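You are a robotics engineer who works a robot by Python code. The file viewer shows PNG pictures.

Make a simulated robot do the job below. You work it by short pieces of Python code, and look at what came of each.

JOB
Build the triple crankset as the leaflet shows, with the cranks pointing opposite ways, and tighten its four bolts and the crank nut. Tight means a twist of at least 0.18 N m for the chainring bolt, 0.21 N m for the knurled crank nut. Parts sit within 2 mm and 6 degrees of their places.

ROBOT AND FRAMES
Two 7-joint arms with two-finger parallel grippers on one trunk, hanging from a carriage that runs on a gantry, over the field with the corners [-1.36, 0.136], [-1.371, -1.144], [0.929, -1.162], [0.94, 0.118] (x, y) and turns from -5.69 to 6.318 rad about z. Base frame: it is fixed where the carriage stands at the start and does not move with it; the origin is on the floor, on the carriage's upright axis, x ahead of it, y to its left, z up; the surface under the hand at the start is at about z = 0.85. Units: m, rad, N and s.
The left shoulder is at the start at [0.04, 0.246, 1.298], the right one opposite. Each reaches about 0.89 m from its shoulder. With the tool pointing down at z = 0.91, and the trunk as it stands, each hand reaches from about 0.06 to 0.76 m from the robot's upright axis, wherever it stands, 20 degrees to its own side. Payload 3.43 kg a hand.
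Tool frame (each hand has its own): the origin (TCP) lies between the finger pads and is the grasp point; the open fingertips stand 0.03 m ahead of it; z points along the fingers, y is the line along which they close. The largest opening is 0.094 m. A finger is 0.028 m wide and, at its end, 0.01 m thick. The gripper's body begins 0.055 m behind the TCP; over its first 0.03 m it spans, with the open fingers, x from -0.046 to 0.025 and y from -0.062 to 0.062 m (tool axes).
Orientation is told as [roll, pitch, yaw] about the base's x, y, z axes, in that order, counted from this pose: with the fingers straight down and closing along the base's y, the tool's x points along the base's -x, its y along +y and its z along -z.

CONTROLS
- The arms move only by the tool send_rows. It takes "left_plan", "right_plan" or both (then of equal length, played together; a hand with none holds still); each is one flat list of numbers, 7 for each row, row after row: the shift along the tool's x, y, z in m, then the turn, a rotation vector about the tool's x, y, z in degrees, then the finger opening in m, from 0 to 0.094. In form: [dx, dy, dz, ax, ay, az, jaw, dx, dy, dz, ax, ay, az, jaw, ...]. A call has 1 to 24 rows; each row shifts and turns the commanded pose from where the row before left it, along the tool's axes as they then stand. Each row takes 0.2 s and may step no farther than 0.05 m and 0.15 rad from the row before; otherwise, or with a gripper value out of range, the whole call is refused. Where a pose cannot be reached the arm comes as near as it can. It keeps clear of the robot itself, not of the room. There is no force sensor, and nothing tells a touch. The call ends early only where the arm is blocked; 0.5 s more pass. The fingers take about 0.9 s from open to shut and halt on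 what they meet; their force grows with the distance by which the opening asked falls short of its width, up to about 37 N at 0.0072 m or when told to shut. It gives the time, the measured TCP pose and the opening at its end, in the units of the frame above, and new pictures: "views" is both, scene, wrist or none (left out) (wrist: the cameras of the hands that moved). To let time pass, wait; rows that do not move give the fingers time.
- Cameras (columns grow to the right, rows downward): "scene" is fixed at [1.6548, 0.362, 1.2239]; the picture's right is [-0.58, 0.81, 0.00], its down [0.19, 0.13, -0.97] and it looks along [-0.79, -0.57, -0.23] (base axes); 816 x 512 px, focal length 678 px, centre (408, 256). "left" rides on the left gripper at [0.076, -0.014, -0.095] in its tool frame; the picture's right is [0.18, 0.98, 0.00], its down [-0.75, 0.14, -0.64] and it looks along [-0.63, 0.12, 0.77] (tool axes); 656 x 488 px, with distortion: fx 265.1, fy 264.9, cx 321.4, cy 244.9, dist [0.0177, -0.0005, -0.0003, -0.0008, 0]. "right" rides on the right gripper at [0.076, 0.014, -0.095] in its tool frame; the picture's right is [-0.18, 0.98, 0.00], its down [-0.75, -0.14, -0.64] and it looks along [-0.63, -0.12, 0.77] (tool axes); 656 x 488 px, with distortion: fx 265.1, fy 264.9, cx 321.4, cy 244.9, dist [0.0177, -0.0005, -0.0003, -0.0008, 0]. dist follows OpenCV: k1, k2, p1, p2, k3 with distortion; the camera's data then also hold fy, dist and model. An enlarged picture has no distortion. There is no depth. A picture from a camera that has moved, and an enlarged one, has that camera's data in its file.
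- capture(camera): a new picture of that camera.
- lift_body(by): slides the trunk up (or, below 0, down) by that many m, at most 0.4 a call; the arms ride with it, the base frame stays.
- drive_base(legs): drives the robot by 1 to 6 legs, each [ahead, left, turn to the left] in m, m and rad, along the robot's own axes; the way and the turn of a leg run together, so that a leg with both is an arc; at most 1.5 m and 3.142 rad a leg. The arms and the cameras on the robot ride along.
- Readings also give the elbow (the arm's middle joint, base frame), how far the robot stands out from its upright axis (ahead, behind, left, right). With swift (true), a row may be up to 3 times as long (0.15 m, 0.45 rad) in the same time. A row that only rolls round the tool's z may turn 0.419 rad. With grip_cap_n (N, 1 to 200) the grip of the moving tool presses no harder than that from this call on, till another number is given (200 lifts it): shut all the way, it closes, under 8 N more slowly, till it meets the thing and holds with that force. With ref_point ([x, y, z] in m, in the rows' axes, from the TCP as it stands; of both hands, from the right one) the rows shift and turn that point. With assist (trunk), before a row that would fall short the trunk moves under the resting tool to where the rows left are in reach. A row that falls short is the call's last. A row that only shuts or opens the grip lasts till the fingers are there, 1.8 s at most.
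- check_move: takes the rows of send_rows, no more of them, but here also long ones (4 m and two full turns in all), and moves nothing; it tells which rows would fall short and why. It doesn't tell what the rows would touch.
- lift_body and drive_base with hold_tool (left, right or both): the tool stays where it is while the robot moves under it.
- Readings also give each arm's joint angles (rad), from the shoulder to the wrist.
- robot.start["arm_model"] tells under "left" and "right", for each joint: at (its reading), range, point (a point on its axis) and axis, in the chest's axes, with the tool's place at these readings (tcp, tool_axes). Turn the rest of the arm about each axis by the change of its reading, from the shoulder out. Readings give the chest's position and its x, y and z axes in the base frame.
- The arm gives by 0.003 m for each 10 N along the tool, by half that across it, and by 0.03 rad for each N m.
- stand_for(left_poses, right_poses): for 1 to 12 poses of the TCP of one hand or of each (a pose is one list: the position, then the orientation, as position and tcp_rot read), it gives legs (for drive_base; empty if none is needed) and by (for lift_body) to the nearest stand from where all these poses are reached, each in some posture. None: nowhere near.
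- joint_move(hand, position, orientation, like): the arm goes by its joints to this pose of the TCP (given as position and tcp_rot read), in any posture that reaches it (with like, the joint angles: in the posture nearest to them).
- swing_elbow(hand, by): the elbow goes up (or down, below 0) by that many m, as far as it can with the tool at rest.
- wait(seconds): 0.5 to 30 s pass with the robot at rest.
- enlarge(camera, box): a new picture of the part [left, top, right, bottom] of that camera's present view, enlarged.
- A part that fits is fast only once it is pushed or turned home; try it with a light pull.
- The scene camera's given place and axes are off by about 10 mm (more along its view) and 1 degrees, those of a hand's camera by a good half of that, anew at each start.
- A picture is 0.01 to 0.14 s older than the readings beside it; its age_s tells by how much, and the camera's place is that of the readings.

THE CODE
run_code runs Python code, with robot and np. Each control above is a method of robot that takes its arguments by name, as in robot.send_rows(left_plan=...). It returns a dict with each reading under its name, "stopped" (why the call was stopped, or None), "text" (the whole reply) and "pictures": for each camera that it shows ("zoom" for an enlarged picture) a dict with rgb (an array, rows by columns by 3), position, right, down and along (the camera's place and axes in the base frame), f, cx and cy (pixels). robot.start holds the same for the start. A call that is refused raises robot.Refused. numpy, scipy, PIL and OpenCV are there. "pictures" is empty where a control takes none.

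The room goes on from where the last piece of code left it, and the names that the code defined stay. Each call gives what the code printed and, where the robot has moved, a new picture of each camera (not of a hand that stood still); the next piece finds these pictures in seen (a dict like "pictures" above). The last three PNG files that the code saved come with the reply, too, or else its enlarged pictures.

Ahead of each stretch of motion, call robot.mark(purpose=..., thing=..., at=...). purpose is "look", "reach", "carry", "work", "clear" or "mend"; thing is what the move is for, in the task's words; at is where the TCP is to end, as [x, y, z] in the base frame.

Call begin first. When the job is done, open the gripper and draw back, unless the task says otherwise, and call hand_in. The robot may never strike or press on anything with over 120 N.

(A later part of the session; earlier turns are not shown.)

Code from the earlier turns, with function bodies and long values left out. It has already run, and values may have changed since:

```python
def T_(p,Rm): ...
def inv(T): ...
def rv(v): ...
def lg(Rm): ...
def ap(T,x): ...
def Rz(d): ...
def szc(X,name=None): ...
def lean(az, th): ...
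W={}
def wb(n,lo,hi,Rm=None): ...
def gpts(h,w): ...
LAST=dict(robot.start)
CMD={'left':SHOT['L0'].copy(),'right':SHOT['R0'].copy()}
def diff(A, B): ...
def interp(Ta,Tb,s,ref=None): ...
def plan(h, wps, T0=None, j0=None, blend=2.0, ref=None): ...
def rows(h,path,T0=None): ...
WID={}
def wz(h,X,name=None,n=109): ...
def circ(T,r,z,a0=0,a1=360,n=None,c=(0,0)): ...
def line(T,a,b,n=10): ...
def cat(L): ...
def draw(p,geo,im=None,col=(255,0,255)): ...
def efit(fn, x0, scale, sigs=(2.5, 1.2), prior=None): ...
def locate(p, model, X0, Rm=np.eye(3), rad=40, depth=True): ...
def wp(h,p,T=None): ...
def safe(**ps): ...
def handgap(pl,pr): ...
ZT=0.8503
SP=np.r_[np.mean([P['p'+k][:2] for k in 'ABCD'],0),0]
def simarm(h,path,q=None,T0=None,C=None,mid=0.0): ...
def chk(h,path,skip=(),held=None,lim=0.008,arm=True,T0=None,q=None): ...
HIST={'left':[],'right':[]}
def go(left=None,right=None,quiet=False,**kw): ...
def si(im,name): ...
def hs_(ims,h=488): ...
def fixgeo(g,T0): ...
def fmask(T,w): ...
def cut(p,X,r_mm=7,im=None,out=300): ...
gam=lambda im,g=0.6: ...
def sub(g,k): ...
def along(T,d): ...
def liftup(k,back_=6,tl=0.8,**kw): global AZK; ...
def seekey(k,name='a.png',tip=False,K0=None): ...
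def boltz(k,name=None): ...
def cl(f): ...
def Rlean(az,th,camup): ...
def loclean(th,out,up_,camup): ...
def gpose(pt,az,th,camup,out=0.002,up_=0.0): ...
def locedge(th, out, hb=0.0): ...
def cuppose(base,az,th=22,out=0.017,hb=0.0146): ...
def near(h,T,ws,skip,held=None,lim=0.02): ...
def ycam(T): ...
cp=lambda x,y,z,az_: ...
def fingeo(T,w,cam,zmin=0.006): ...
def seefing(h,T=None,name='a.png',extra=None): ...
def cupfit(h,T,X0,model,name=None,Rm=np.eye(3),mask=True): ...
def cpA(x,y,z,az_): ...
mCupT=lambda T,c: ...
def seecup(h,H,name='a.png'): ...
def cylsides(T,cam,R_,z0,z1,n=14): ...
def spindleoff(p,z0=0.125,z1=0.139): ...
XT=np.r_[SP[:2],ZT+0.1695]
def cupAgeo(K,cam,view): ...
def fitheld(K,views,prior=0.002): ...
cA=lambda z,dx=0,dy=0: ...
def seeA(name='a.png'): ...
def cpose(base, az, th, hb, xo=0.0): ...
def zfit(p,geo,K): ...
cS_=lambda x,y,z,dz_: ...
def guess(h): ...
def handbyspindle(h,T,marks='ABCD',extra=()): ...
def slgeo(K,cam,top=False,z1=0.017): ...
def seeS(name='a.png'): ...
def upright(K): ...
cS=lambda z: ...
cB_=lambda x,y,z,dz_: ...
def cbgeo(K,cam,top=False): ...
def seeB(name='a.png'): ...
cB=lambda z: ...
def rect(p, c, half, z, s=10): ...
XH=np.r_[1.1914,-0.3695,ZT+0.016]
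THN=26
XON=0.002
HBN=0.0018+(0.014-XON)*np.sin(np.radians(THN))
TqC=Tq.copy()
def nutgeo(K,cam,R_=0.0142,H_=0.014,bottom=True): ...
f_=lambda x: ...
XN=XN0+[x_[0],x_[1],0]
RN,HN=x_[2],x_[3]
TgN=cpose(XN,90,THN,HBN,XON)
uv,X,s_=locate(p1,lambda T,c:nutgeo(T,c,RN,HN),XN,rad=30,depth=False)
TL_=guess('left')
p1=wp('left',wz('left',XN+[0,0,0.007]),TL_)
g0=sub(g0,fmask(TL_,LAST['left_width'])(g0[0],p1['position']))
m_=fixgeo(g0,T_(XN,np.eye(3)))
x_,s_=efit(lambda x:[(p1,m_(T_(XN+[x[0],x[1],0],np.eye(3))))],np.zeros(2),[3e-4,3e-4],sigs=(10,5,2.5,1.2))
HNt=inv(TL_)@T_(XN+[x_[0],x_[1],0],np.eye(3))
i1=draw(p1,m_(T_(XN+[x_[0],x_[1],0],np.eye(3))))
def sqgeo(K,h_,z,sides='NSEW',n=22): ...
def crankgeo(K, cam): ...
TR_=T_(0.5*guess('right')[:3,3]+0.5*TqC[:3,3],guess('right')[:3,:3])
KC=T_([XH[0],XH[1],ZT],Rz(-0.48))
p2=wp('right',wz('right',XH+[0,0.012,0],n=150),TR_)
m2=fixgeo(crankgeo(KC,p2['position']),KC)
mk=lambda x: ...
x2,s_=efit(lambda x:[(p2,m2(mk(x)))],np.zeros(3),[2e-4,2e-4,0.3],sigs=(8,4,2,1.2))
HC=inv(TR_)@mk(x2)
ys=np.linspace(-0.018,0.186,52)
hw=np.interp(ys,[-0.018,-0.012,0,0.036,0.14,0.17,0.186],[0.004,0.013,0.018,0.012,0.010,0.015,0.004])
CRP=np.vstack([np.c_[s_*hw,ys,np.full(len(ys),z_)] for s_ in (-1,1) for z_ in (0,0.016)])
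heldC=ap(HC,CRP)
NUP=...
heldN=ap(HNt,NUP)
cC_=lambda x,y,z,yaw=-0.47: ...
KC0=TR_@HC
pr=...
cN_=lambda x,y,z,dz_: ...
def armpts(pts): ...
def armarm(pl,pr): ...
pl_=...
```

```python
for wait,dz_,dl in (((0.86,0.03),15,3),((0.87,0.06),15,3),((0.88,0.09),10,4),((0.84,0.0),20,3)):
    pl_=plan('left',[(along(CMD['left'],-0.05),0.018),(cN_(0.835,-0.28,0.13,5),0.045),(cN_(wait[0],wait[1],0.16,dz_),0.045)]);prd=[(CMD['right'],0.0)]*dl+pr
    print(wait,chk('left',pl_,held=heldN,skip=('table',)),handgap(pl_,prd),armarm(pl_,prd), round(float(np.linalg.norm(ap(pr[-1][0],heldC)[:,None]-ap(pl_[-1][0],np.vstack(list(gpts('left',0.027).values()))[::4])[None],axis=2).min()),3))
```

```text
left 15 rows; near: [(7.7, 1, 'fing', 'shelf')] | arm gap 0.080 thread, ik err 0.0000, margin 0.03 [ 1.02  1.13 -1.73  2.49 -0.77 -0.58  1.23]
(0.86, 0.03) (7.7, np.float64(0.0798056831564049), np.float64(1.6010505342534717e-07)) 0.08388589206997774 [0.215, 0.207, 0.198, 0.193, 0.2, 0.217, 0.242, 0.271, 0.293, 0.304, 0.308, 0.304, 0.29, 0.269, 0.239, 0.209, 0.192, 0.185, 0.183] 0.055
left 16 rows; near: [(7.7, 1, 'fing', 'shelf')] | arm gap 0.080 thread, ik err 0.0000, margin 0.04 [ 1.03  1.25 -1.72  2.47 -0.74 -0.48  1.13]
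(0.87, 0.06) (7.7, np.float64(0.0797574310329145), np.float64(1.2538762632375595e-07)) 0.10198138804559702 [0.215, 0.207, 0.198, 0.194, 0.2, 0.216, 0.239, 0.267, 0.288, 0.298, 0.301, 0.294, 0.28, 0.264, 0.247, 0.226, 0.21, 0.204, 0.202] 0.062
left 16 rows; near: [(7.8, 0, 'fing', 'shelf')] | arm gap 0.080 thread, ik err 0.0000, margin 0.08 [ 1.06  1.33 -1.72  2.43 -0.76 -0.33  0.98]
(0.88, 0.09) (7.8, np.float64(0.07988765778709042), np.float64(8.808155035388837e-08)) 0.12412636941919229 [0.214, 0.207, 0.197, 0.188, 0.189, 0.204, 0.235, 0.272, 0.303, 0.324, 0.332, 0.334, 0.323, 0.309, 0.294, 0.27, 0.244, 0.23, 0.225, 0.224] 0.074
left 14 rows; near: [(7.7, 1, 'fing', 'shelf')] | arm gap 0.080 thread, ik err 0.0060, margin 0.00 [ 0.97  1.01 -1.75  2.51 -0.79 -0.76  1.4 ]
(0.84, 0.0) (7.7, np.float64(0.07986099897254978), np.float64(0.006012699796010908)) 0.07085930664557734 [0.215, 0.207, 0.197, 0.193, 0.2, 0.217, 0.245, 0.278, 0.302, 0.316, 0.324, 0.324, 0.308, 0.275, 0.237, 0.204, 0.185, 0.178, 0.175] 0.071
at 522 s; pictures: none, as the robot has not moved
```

```python
pl_=plan('left',[(along(CMD['left'],-0.05),0.018),(cN_(0.84,-0.28,0.13,5),0.045),(cN_(0.88,0.07,0.15,12),0.045)]);prd=[(CMD['right'],0.0)]*3+pr
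r_=chk('left',pl_,held=heldN,skip=('table',));print(handgap(pl_,prd),min(armarm(pl_,prd)))
assert r_[0]>5 and safe(left=pl_,right=prd)
robot.mark(purpose='carry',thing='crank onto the spindle (right hand); the left hand takes the nut aside to wait',at=list(map(float,cC_(SP[0],SP[1],0.144)[:3,3])))
go(left=pl_,right=prd)
T=guess('right');K=T@HC
si(hs_([gam(szc(K[:3,3]+[0,0.02,0])['rgb'],0.7),gam(wz('right',K[:3,3]+[0,0,0.012],n=120)['rgb'],0.7)]),'a.png')
```

```text
left 16 rows; near: [(7.7, 1, 'fing', 'shelf')] | arm gap 0.080 thread, ik err 0.0000, margin 0.09 [ 1.04  1.25 -1.73  2.41 -0.73 -0.41  1.04]
0.10786218624264184 0.193
left pos [0.8803 0.0784 1.0341] read-cmd [ 1.52  0.09 -1.1  -0.14 -0.01 -0.24] w 0.0272 q [ 1.02  1.25 -1.71  2.41 -0.74 -0.4   1.03] elb [0.773 0.459 1.364]
right pos [ 0.9508 -0.0983  1.0602] read-cmd [-1.55  0.62 -0.    0.32  0.1   0.14] w 0.0228 q [ 1.75 -0.17 -2.12  1.8  -1.22  0.14  1.91] elb [ 0.988 -0.263  1.477]
at 526 s; pictures: scene, right, left, a.png
```

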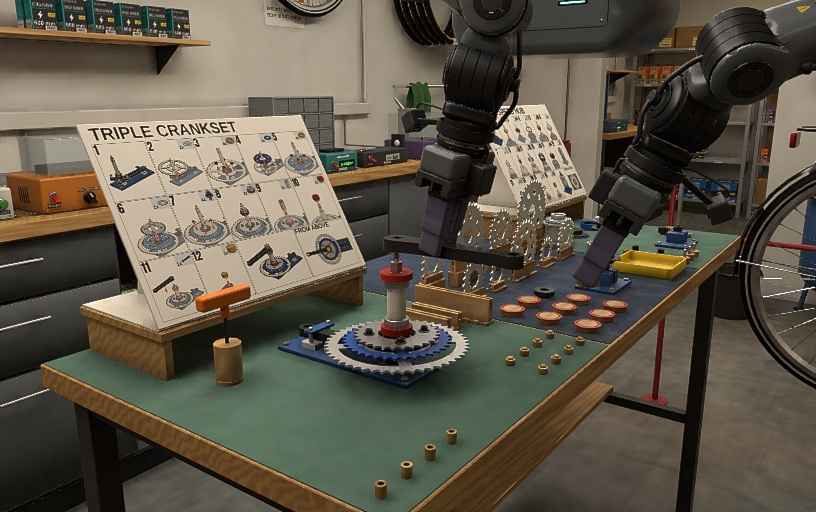

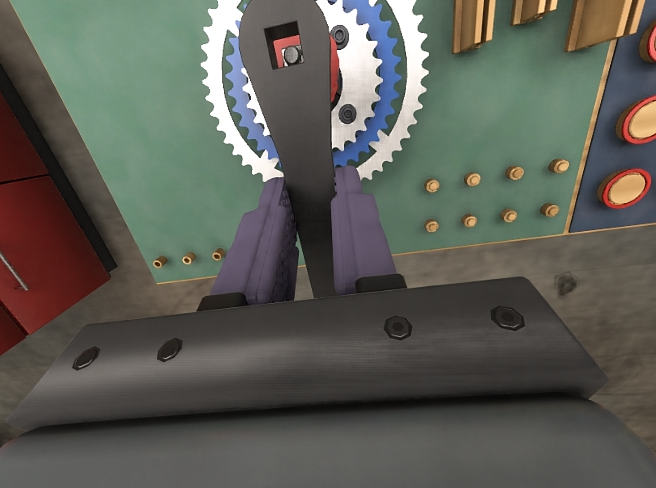

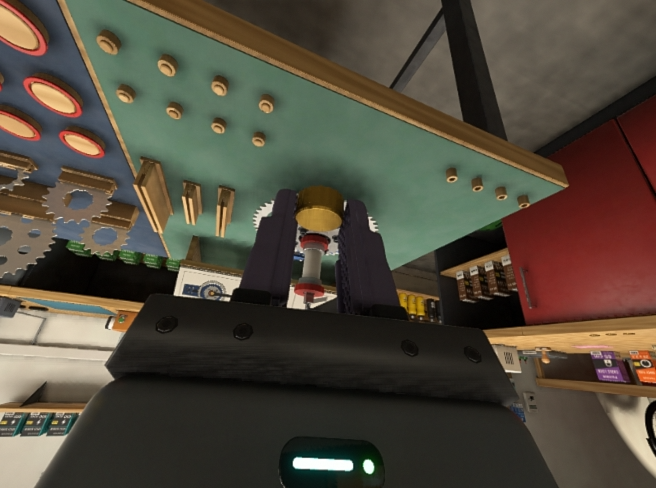

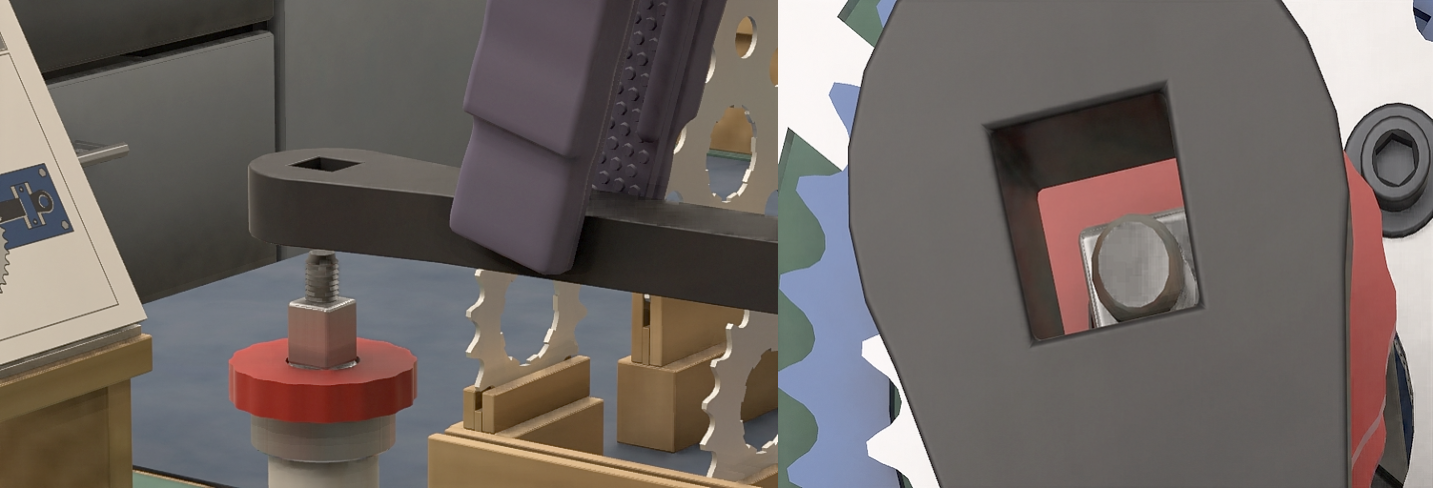

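```python
KSP=T_([SP[0],SP[1],ZT],Rz(-0.47))
def seeC(name='a.png',sq=True):
    T=guess('right');K=T@HC;pR=wp('right',wz('right',ap(K,[0,0.002,0.012]),n=120),T)
    uv,X,s_=locate(pR,lambda T,c:circ(T,0.003,0),XT,rad=40,depth=False);T1=T_(T[:3,3]-(X-XT),T[:3,:3]);K=T1@HC;pR=wp('right',pR,T1)
    ps=szc(ap(K,[0,0.02,0.005]));pe=szc(ap(K,[0,0.16,0.01]))
    gS=cat([sqgeo(K,0.0064,0.016),line(K,np.array([0.0166,0.007,0.016]),np.array([0.0124,0.034,0.016]),20),line(K,np.array([0.0166,0.007,0.0]),np.array([0.0124,0.034,0.0]),20),circ(K,0.0177,0.016,170,330)])
    gE=cat([circ(K,0.0071,0.016,c=(0,0.17))])
    gs=[(pR,fixgeo(crankgeo(K,pR['position']),K),2),(ps,fixgeo(gS,K),1),(pe,fixgeo(gE,K),0.7)]
    # unknowns: hand height along the wrist camera's ray to the thread tip, and the crank's pose
    mk=lambda x:T_(K[:3,3]+x[:3],rv(x[3:6])@K[:3,:3])
    def f(x):return [(p,m_(mk(x))) for p,m_,w in gs]
    x,s2=efit(f,np.zeros(6),[2e-4,2e-4,2e-4,0.003,0.005,0.003],sigs=(6,3,1.2),prior=lambda x:0.003*(x[4]**2)/0.005**2);K1=mk(x)
    d=inv(KSP)@K1;print('crank - spindle',(d[:3,3]*1000).round(2),'rot',np.degrees(lg(d[:3,:3])).round(2),round(s_,2),round(s2/3,2),'| by hand',((inv(KSP)@K)[:3,3]*1000).round(2),np.degrees(lg((inv(KSP)@K)[:3,:3])).round(2),'true-cmd',diff(CMD['right'],T1))
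    ims=[draw(p,g) for p,g in f(x)];ims[0]=draw(pR,cat([circ(KSP,0.003,0.1695),sqgeo(KSP,0.006,0.158)]),ims[0],col=(0,255,255))
    si(hs_([gam(ims[0],0.7),gam(cut(ps,ap(K,[0,0.012,0.005]),35,im=ims[1],out=488)[0],0.6),gam(cut(pe,ap(K,[0,0.165,0.01]),25,im=ims[2],out=488)[0],0.6)]),name);return T1,K1
T1,K1=seeC()
```

```text
crank - spindle [ -0.27   1.23 174.92] rot [0.29 0.05 0.47] 0.79 0.84 | by hand [ -0.45   1.44 175.29] [0.23 0.11 0.11] true-cmd [-0.5   1.3   0.57  0.23  0.11  0.11]
at 526 s; pictures: a.png
```

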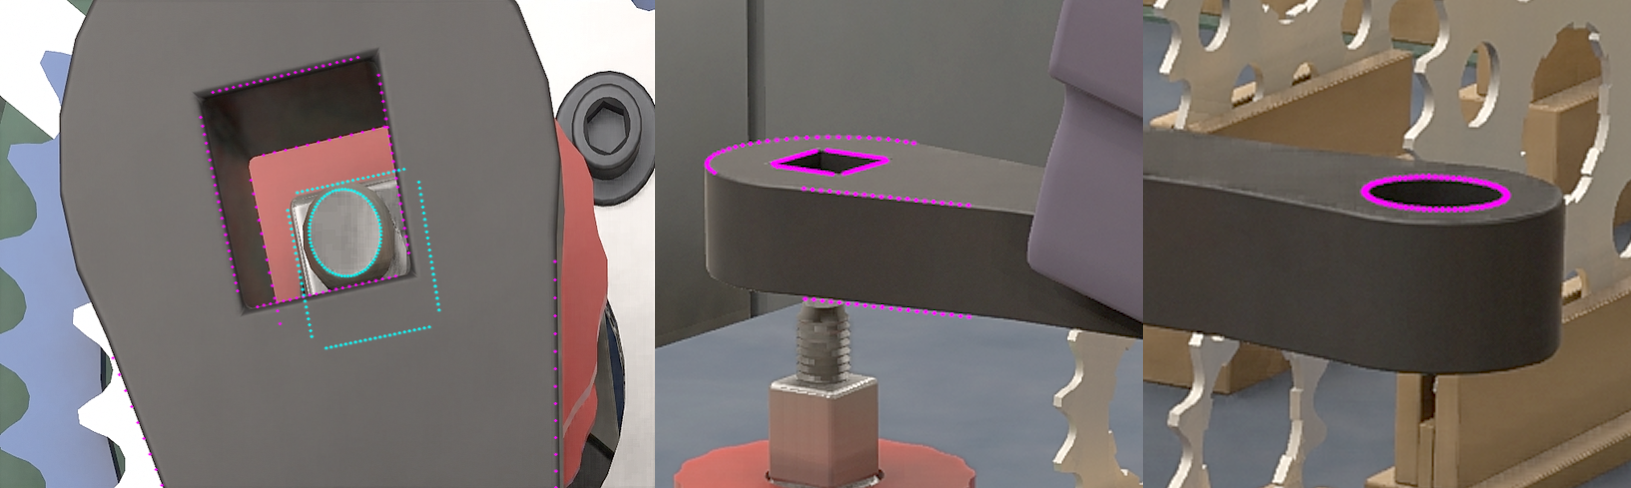

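```python
HC=inv(T1)@K1;HIST['right'][-1]['true']=T1.copy();CMD['right']=T_(0.65*T1[:3,3]+0.35*CMD['right'][:3,3],T1[:3,:3])
cC=lambda z,dx=0,dy=0:KSP@T_([dx,dy,z],np.eye(3))@inv(HC)
go(right=[(cC(0.1715),0.0),(cC(0.165),0.0),(cC(0.1602),0.0)])
T1,K1=seeC()
```

```text
right pos [ 0.9517 -0.0978  1.0461] read-cmd [-1.69 -0.43 -0.41  0.   -0.23  0.12] w 0.0228 q [ 1.72 -0.18 -2.14  1.77 -1.21  0.12  1.91] elb [ 0.988 -0.261  1.467]
crank - spindle [ -1.14  -0.99 160.51] rot [-0.11 -0.27 -0.09] 0.99 0.83 | by hand [ -0.91  -1.12 159.65] [ 0.   -0.17  0.07] true-cmd [-1.12 -1.11 -0.55  0.   -0.17  0.07]
at 527 s; pictures: scene, right, a.png
```

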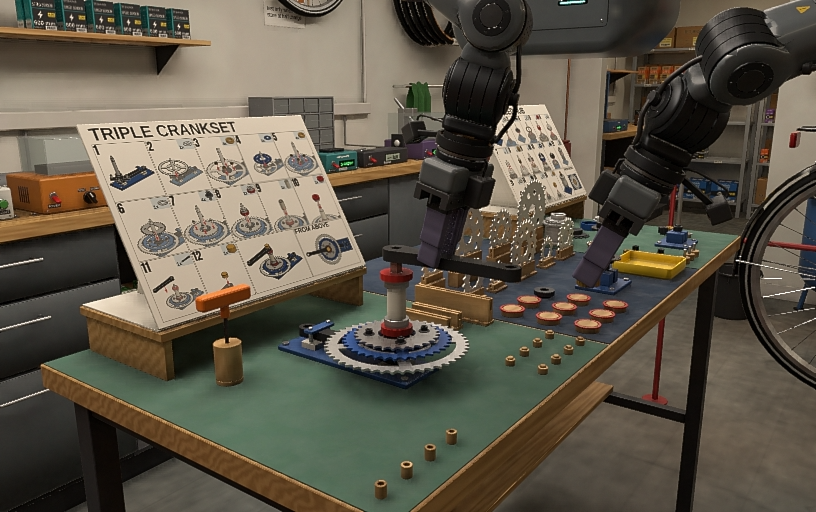

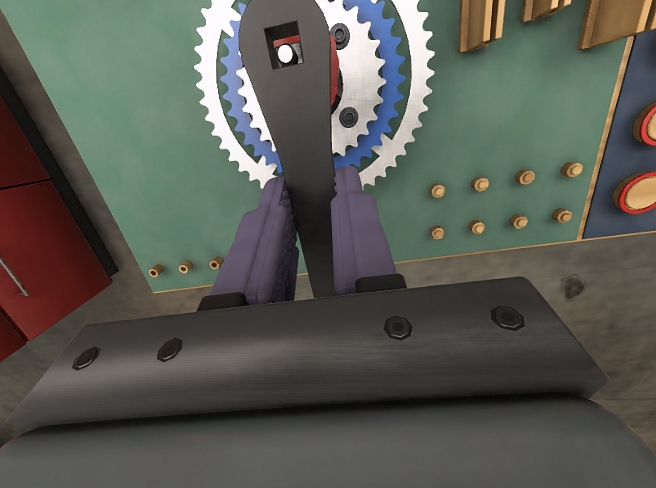

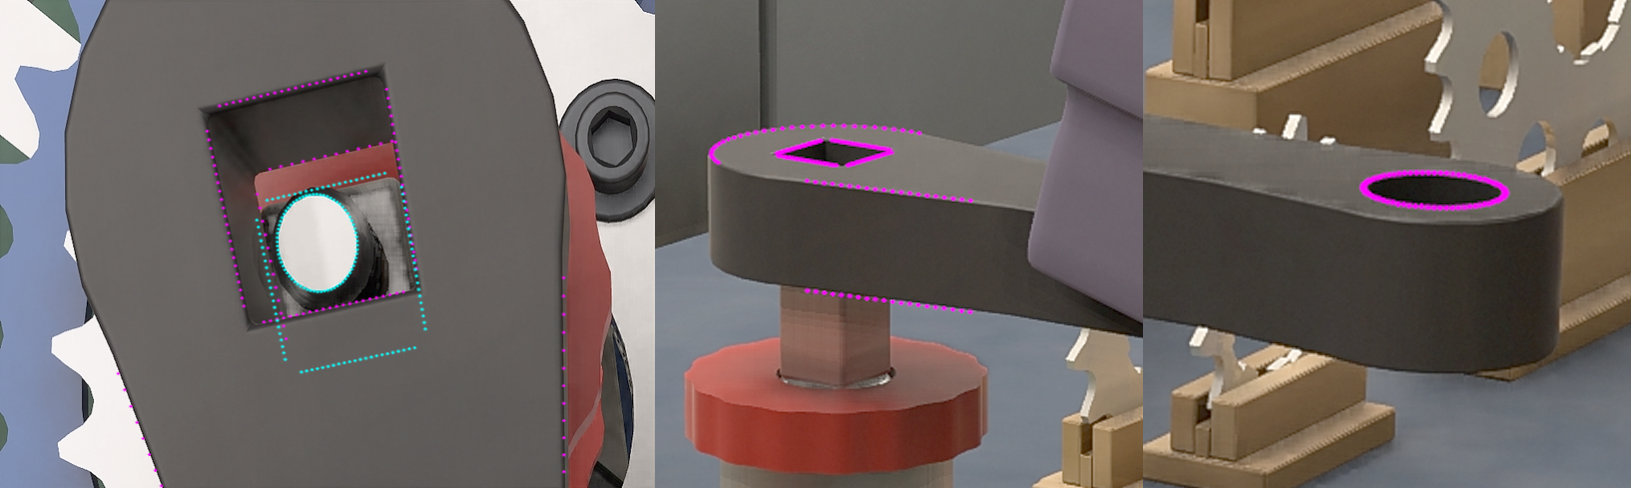

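```python
HC=inv(T1)@interp(T1@HC,K1,0.5);HIST['right'][-1]['true']=T1.copy()
CMD['right']=T_(CMD['right'][:3,3]+[-0.00092,-0.00068,-0.0001],interp(CMD['right'],T1,0.6)[:3,:3])
go(right=[(cC(0.1592),0.0),(cC(0.1578),0.0),(cC(0.1562),0.0)])
T1,K1=seeC()
```

```text
right pos [ 0.9525 -0.0991  1.0418] read-cmd [-0.36 -1.51  0.09 -0.14 -0.28 -0.12] w 0.0228 q [ 1.71 -0.18 -2.15  1.76 -1.21  0.11  1.91] elb [ 0.988 -0.257  1.465]
crank - spindle [ -0.18  -0.88 157.28] rot [-0.14 -0.2  -0.08] 0.98 0.84 | by hand [ -0.01  -0.99 156.5 ] [-0.05 -0.22 -0.12] true-cmd [-0.01 -0.95  0.23 -0.05 -0.22 -0.12]
at 528 s; pictures: scene, right, a.png
```

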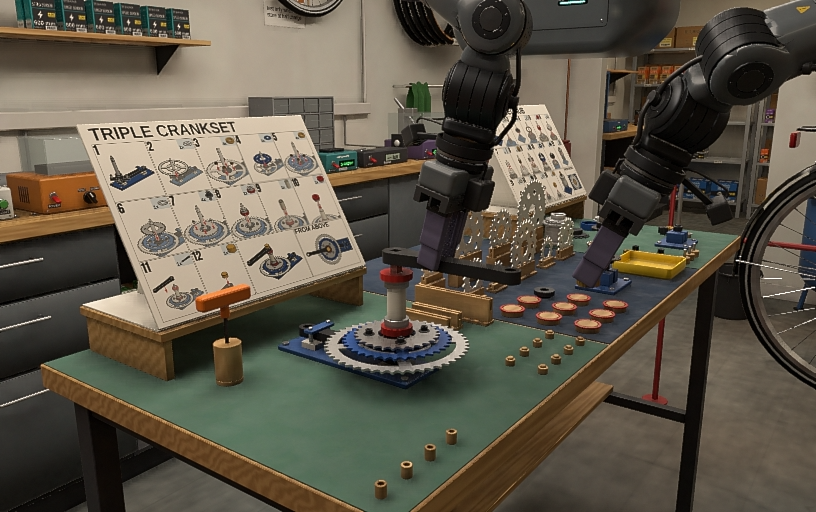

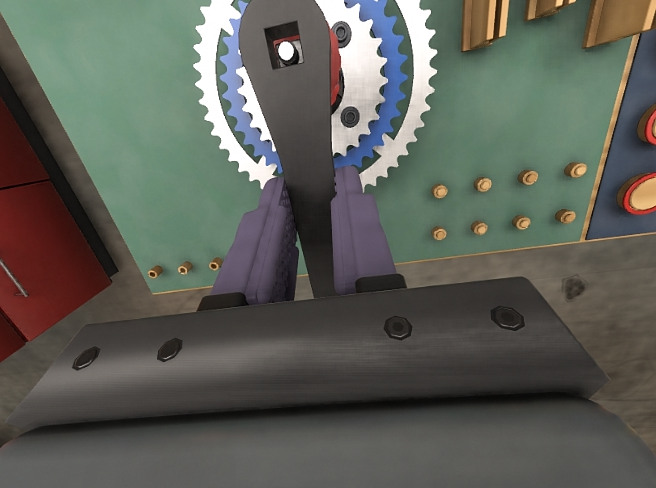

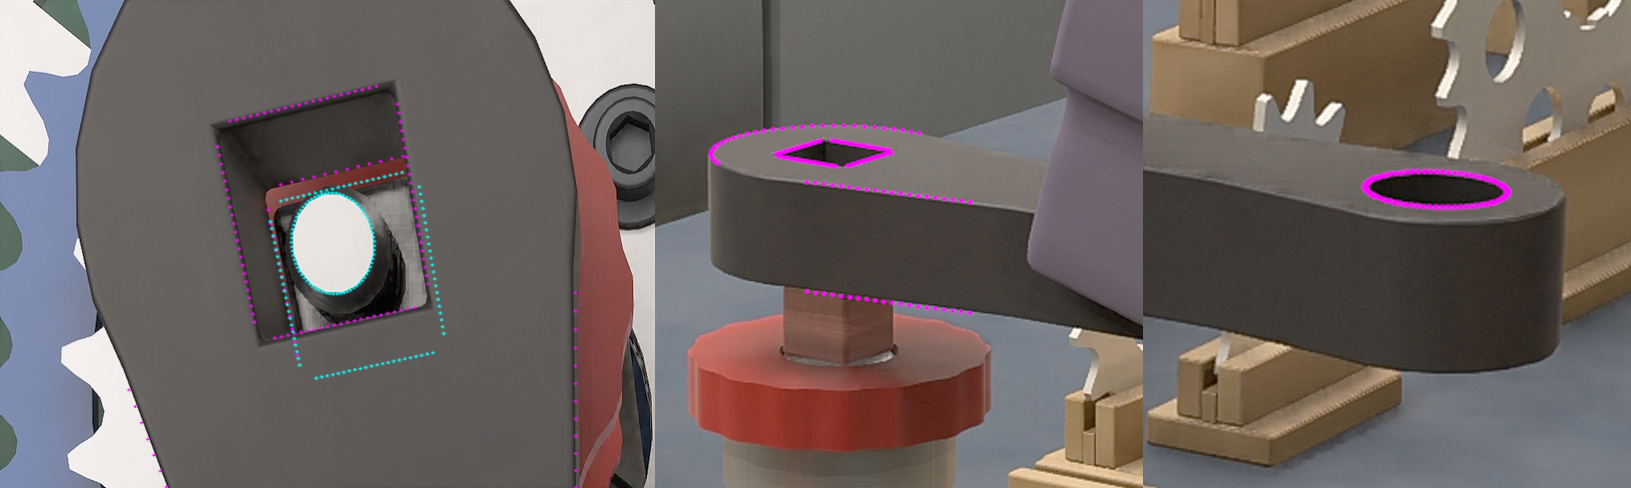

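```python
HIST['right'][-1]['true']=T1.copy()
CMD['right']=T_(CMD['right'][:3,3]+[0.0,-0.00095,0.0003],interp(CMD['right'],T1,0.6)[:3,:3])
go(right=[(cC(0.1566),0.0),(cC(0.1553),0.0),(cC(0.1541),0.0)])
T1,K1=seeC()
```

```text
right pos [ 0.9521 -0.0977  1.0393] read-cmd [-0.58  0.18 -0.38 -0.15  0.07 -0.  ] w 0.0228 q [ 1.7  -0.19 -2.15  1.75 -1.21  0.12  1.9 ] elb [ 0.988 -0.261  1.463]
crank - spindle [ -0.25  -0.29 155.24] rot [-1.09  0.22 -0.19] 0.99 0.79 | by hand [ -0.07  -0.13 154.11] [-0.17  0.06  0.03] true-cmd [-0.08 -0.03 -0.19 -0.17  0.06  0.03]
at 528 s; pictures: scene, right, a.png
```

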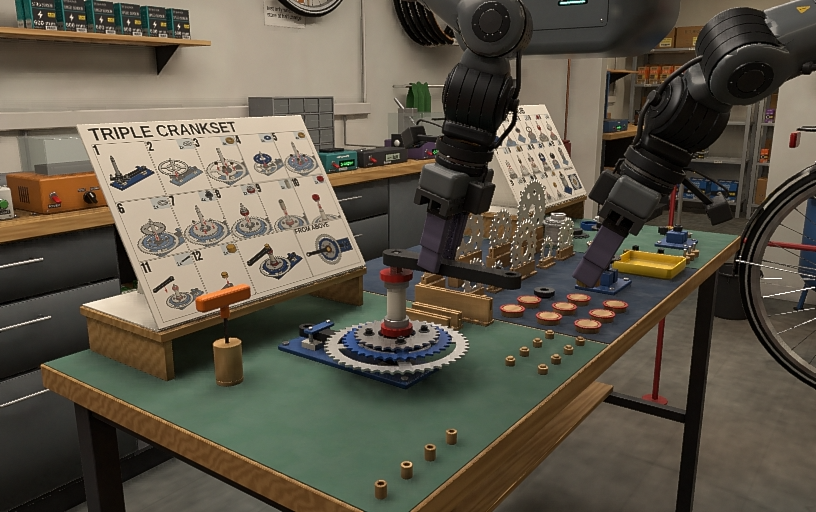

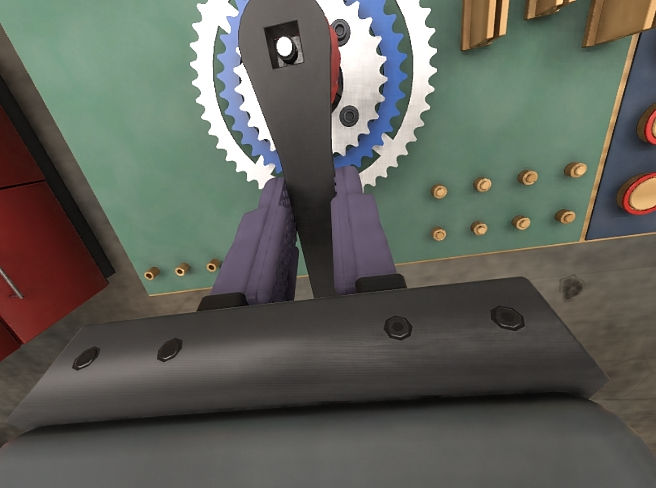

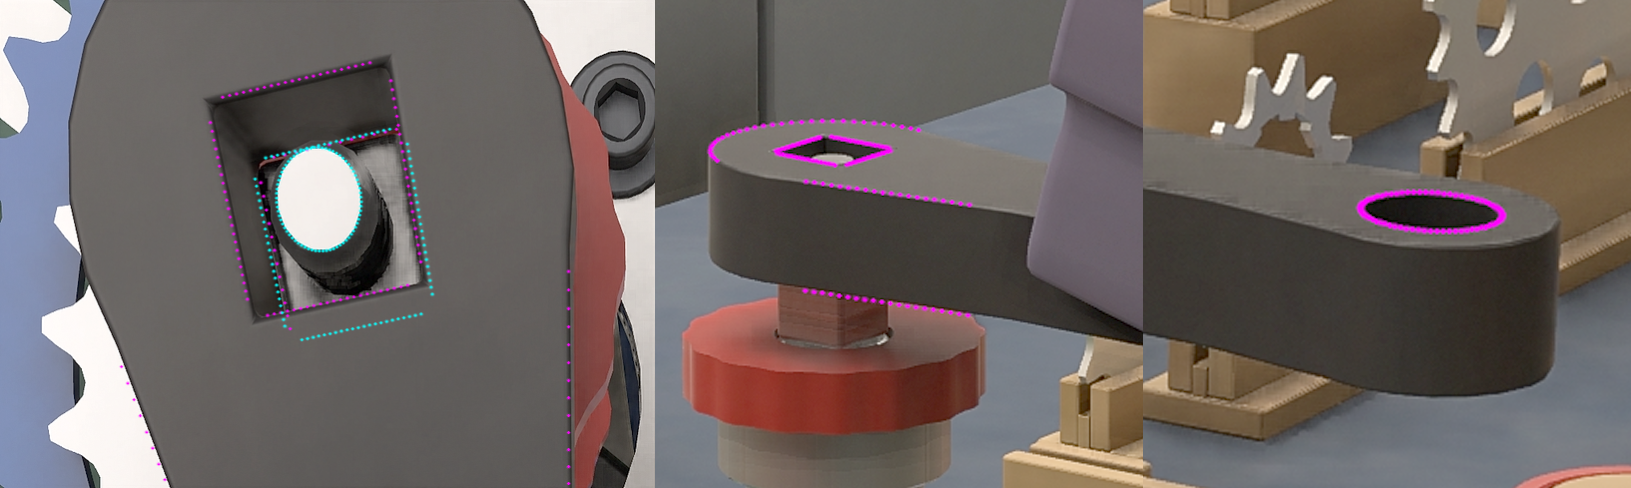

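```python
HC=inv(T1)@K1;HIST['right'][-1]['true']=T1.copy();CMD['right']=T1.copy()
go(right=[(cC(0.1545),0.0),(cC(0.152),0.0),(cC(0.1495),0.0)])
T1,K1=seeC()
```

```text
right pos [ 0.9523 -0.0972  1.0358] read-cmd [-0.3   0.5   0.67  0.19 -0.11 -0.08] w 0.0227 q [ 1.7  -0.17 -2.15  1.76 -1.19  0.09  1.9 ] elb [ 0.989 -0.264  1.46 ]
crank - spindle [ -0.16  -0.13 149.91] rot [-0.35 -0.04  0.05] 0.98 0.77 | by hand [ -0.13   0.12 149.7 ] [ 0.17 -0.12 -0.05] true-cmd [-0.14  0.01  0.41  0.17 -0.12 -0.05]
at 529 s; pictures: scene, right, a.png
```

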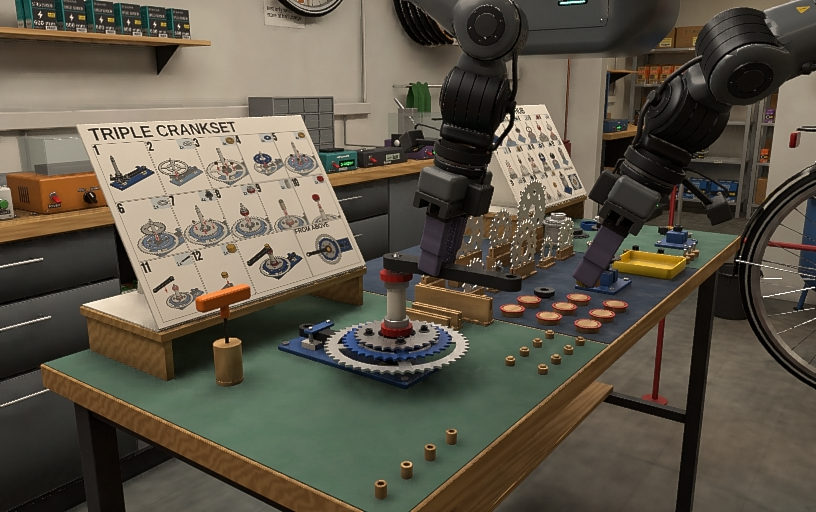

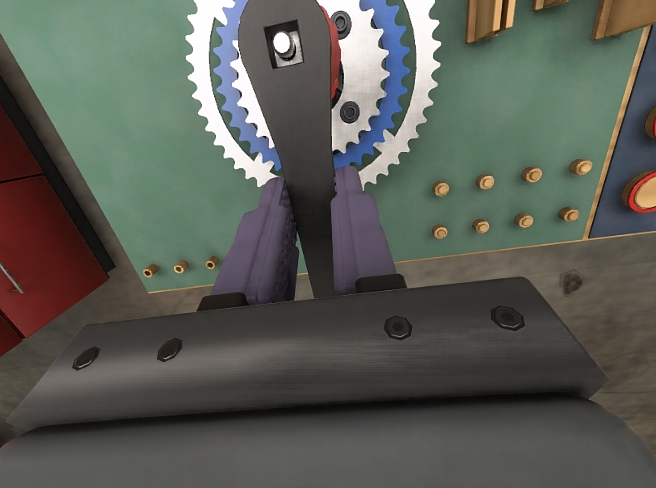

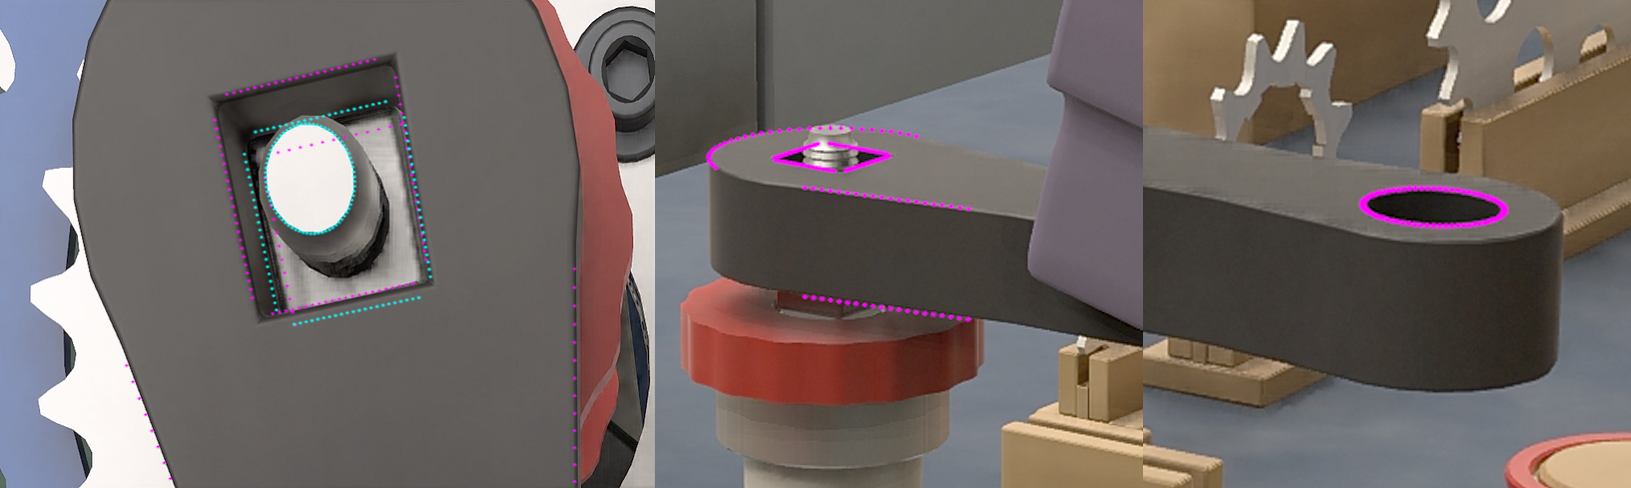

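```python
HC=inv(T1)@K1;HIST['right'][-1]['true']=T1.copy();CMD['right']=interp(CMD['right'],T1,0.7)
go(right=[(cC(0.147),0.0),(cC(0.1448),0.0),(cC(0.1432),0.0)])
T1,K1=seeC()
```

```text
right pos [ 0.9514 -0.0984  1.0293] read-cmd [-1.01  0.08  0.3   0.06  0.34  0.06] w 0.0227 q [ 1.68 -0.17 -2.16  1.75 -1.18  0.08  1.89] elb [ 0.988 -0.265  1.452]
crank - spindle [ -0.1    0.06 144.  ] rot [0.02 0.23 0.05] 0.92 0.75 | by hand [ -0.16  -0.09 143.45] [0.05 0.35 0.07] true-cmd [-0.03 -0.12  0.31  0.05  0.35  0.07]
at 530 s; pictures: scene, right, a.png
```

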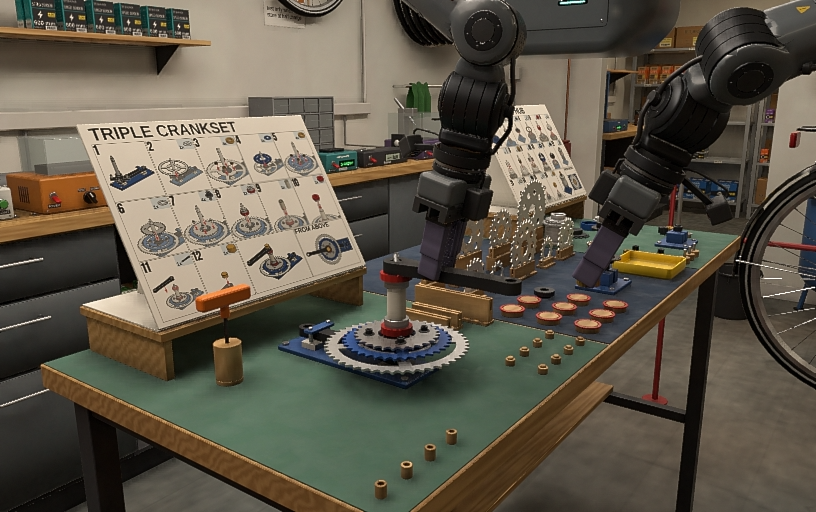

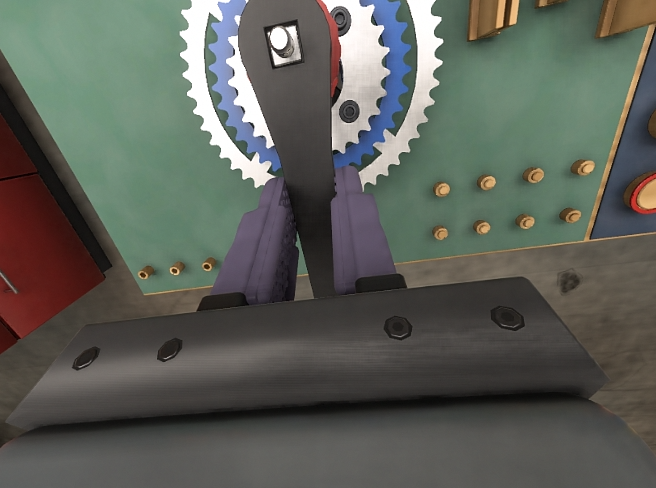

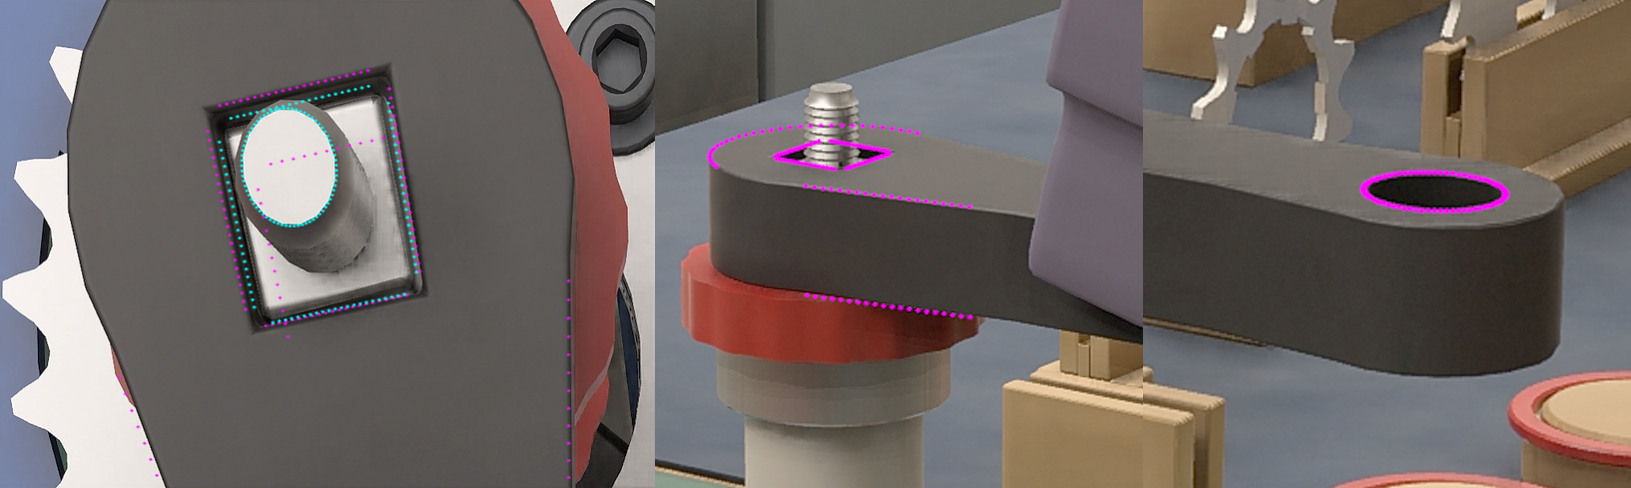

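```python
wb('crankon',[SP[0]-0.018,SP[1]-0.018,0.142],[SP[0]+0.018,SP[1]+0.187,0.161])
Tq=seefing('left',guess('left'),name='b.png');Kn=Tq@HNt;ps=szc(Kn[:3,3]);p1=wp('left',wz('left',ap(Kn,[0,0,0.007])),Tq)
T0=CMD['right'].copy();pr0=[(T0,0.034),(T0,0.04)]
pr1=plan('right',[(along(T0,-0.045),0.02,0.04),(T_([1.05,-0.13,1.09],T0[:3,:3]),0.042),(T_([1.17,-0.21,1.07],lean(-85,-8)),0.042)],j0=0.04)
WID['right']=0;print(chk('right',pr0[1:]+pr1,skip=('crankon',)))
DZN=42
pl_=[(CMD['left'],0.0)]*5+plan('left',[(cN_(0.90,-0.06,0.195,28),0.042),(cN_(SP[0]-0.003,SP[1]+0.006,0.186,DZN),0.03),(cN_(SP[0],SP[1],0.175,DZN),0.01)])
print(chk('left',pl_,held=heldN),handgap(pl_,pr1),armarm(pl_,pr1))
print(robot.check_move(left_plan=rows('left',pl_))['text'],robot.check_move(right_plan=rows('right',pr0+pr1))['text'])
si(hs_([gam(cut(ps,Kn[:3,3],35,out=488)[0],0.6)]),'a.png')
```

```text
finger fit [-0.77  1.2  -0.28] 0.6 true-cmd [ 0.72  1.61 -1.08 -0.13  0.08 -0.19]
right 12 rows; near: [] | arm gap 0.163 thread, ik err 0.0000, margin 0.23 [ 1.79  0.08 -2.33  1.34 -1.02  0.31  1.17]
(99, np.float64(0.16278582831210356), np.float64(2.709009789608679e-08))
left 16 rows; near: [] | arm gap 0.168 thread, ik err 0.0000, margin 0.06 [ 1.18  0.26 -1.66  2.07 -1.25 -0.78  2.37]
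(99, np.float64(0.1680782454786738), np.float64(1.8141069270969905e-07)) 0.10381275574365086 [0.204, 0.204, 0.207, 0.222, 0.251, 0.276, 0.29, 0.3, 0.314, 0.31, 0.294, 0.271, 0.249, 0.236, 0.233, 0.232]
left hand would fall short: row 10, 11, 12, 13, 14, 15 (row 10: the arm would meet the other arm; short by 0.009 m and 0.017 rad; the last pose is in reach with the trunk moved by -0.75 m; with assist the robot looks for a place from which the rows are in reach) every row is in reach
at 530 s; pictures: scene, b.png, a.png
```

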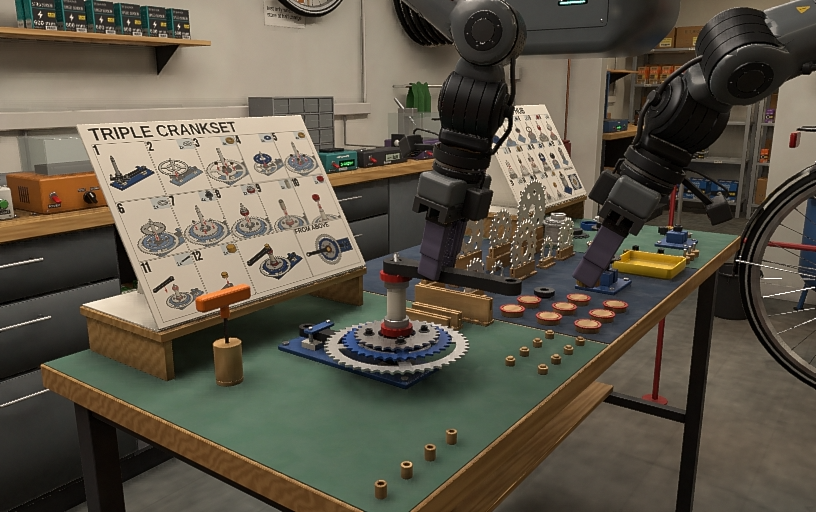

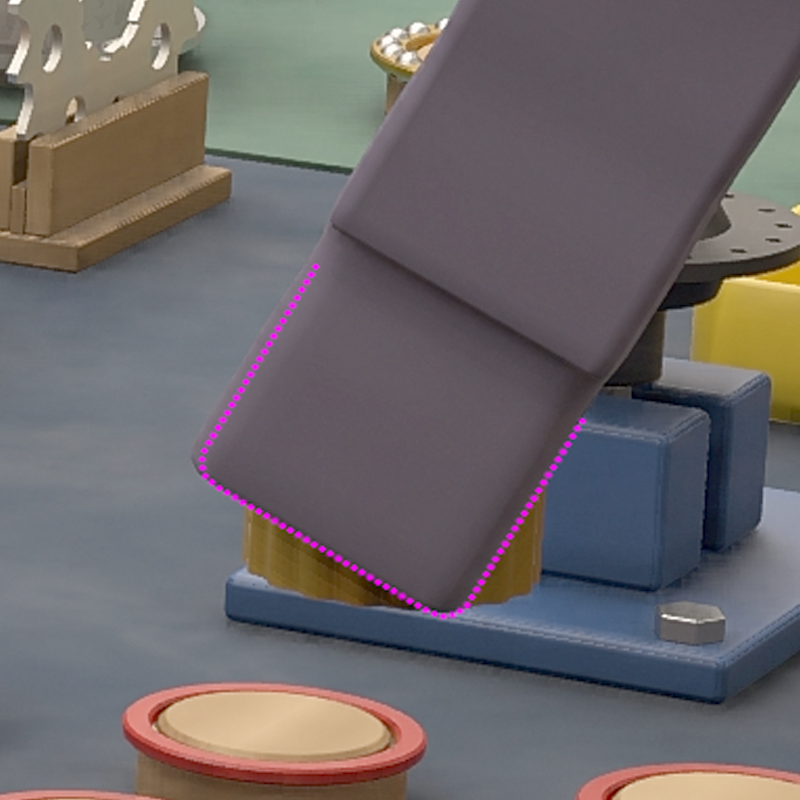

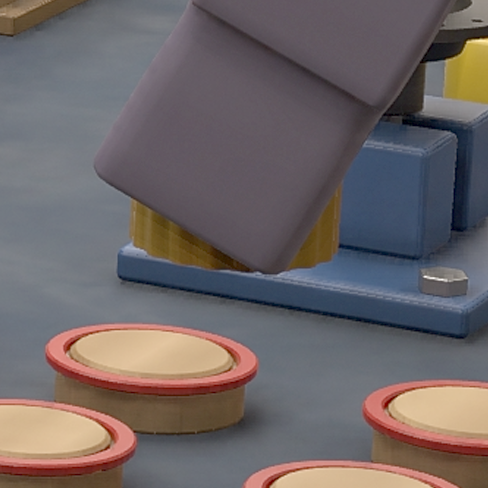

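```python
robot.mark(purpose='clear',thing='crank, on the spindle',at=list(map(float,pr1[-1][0][:3,3])));go(right=pr0,quiet=True);print(LAST['right_width'])
assert safe(left=pl_,right=pr1)
robot.mark(purpose='carry',thing='knurled crank nut onto the spindle',at=list(map(float,pl_[-1][0][:3,3])))
go(left=pl_,right=pr1)
def seecrank(K=None,name='b.png'):
    K=KSP@T_([0,0,0.144],np.eye(3)) if K is None else K;ps=szc(ap(K,[0,0.04,0.005]));pe=szc(ap(K,[0,0.16,0.005]))
    gS=cat([line(K,np.array([0.0166,0.007,z_]),np.array([0.0124,0.034,z_]),20) for z_ in (0,0.016)]+[line(K,np.array([0.0119,0.04,z_]),np.array([0.0112,0.09,z_]),25) for z_ in (0,0.016)]+[circ(K,0.0177,0.0,250,350)]);gE=circ(K,0.0071,0.016,c=(0,0.17))
    gs=[(ps,fixgeo(gS,K)),(pe,fixgeo(gE,K))];mk=lambda x:K@T_([0,0,x[0]],rv([x[1],0,x[2]]))
    best=max((efit(lambda x:[(p,m_(mk(x))) for p,m_ in gs],[0,p0,0],[3e-4,0.003,0.003],sigs=(8,4,1.5)) for p0 in (0,-0.025,-0.05)),key=lambda r:r[1]);x,s2=best
    K1=mk(x);d=inv(KSP)@K1;print('crank z %.2f pitch %.2f yaw %.2f (%.2f)'%(d[2,3]*1000,*np.degrees(lg(d[:3,:3]))[[0,2]],s2/2));si(hs_([gam(draw(p,m_(K1)),0.7) for p,m_ in gs]),name);return K1
KCr=seecrank()
T=guess('left');K=T@HNt
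si(hs_([gam(cut(szc(K[:3,3]),K[:3,3],30,out=600)[0],0.7),gam(wz('left',K[:3,3],n=120)['rgb'],0.7)]),'a.png')
```

```text
0.0397
left pos [ 0.9473 -0.1611  1.0579] read-cmd [ 0.94 -0.54 -1.85  0.12 -0.14 -0.41] w 0.0272 q [ 1.17  0.26 -1.66  2.06 -1.24 -0.79  2.35] elb [0.967 0.2   1.304]
right pos [ 1.1688 -0.2103  1.0708] read-cmd [-0.34 -0.06  0.61 -0.1   0.24 -0.09] w 0.0397 q [ 1.74  0.11 -2.24  1.31 -1.11  0.26  1.12] elb [ 0.999 -0.36   1.471]
crank z 144.61 pitch -3.19 yaw -0.28 (0.89)
at 535 s; pictures: scene, right, left, b.png, a.png
```

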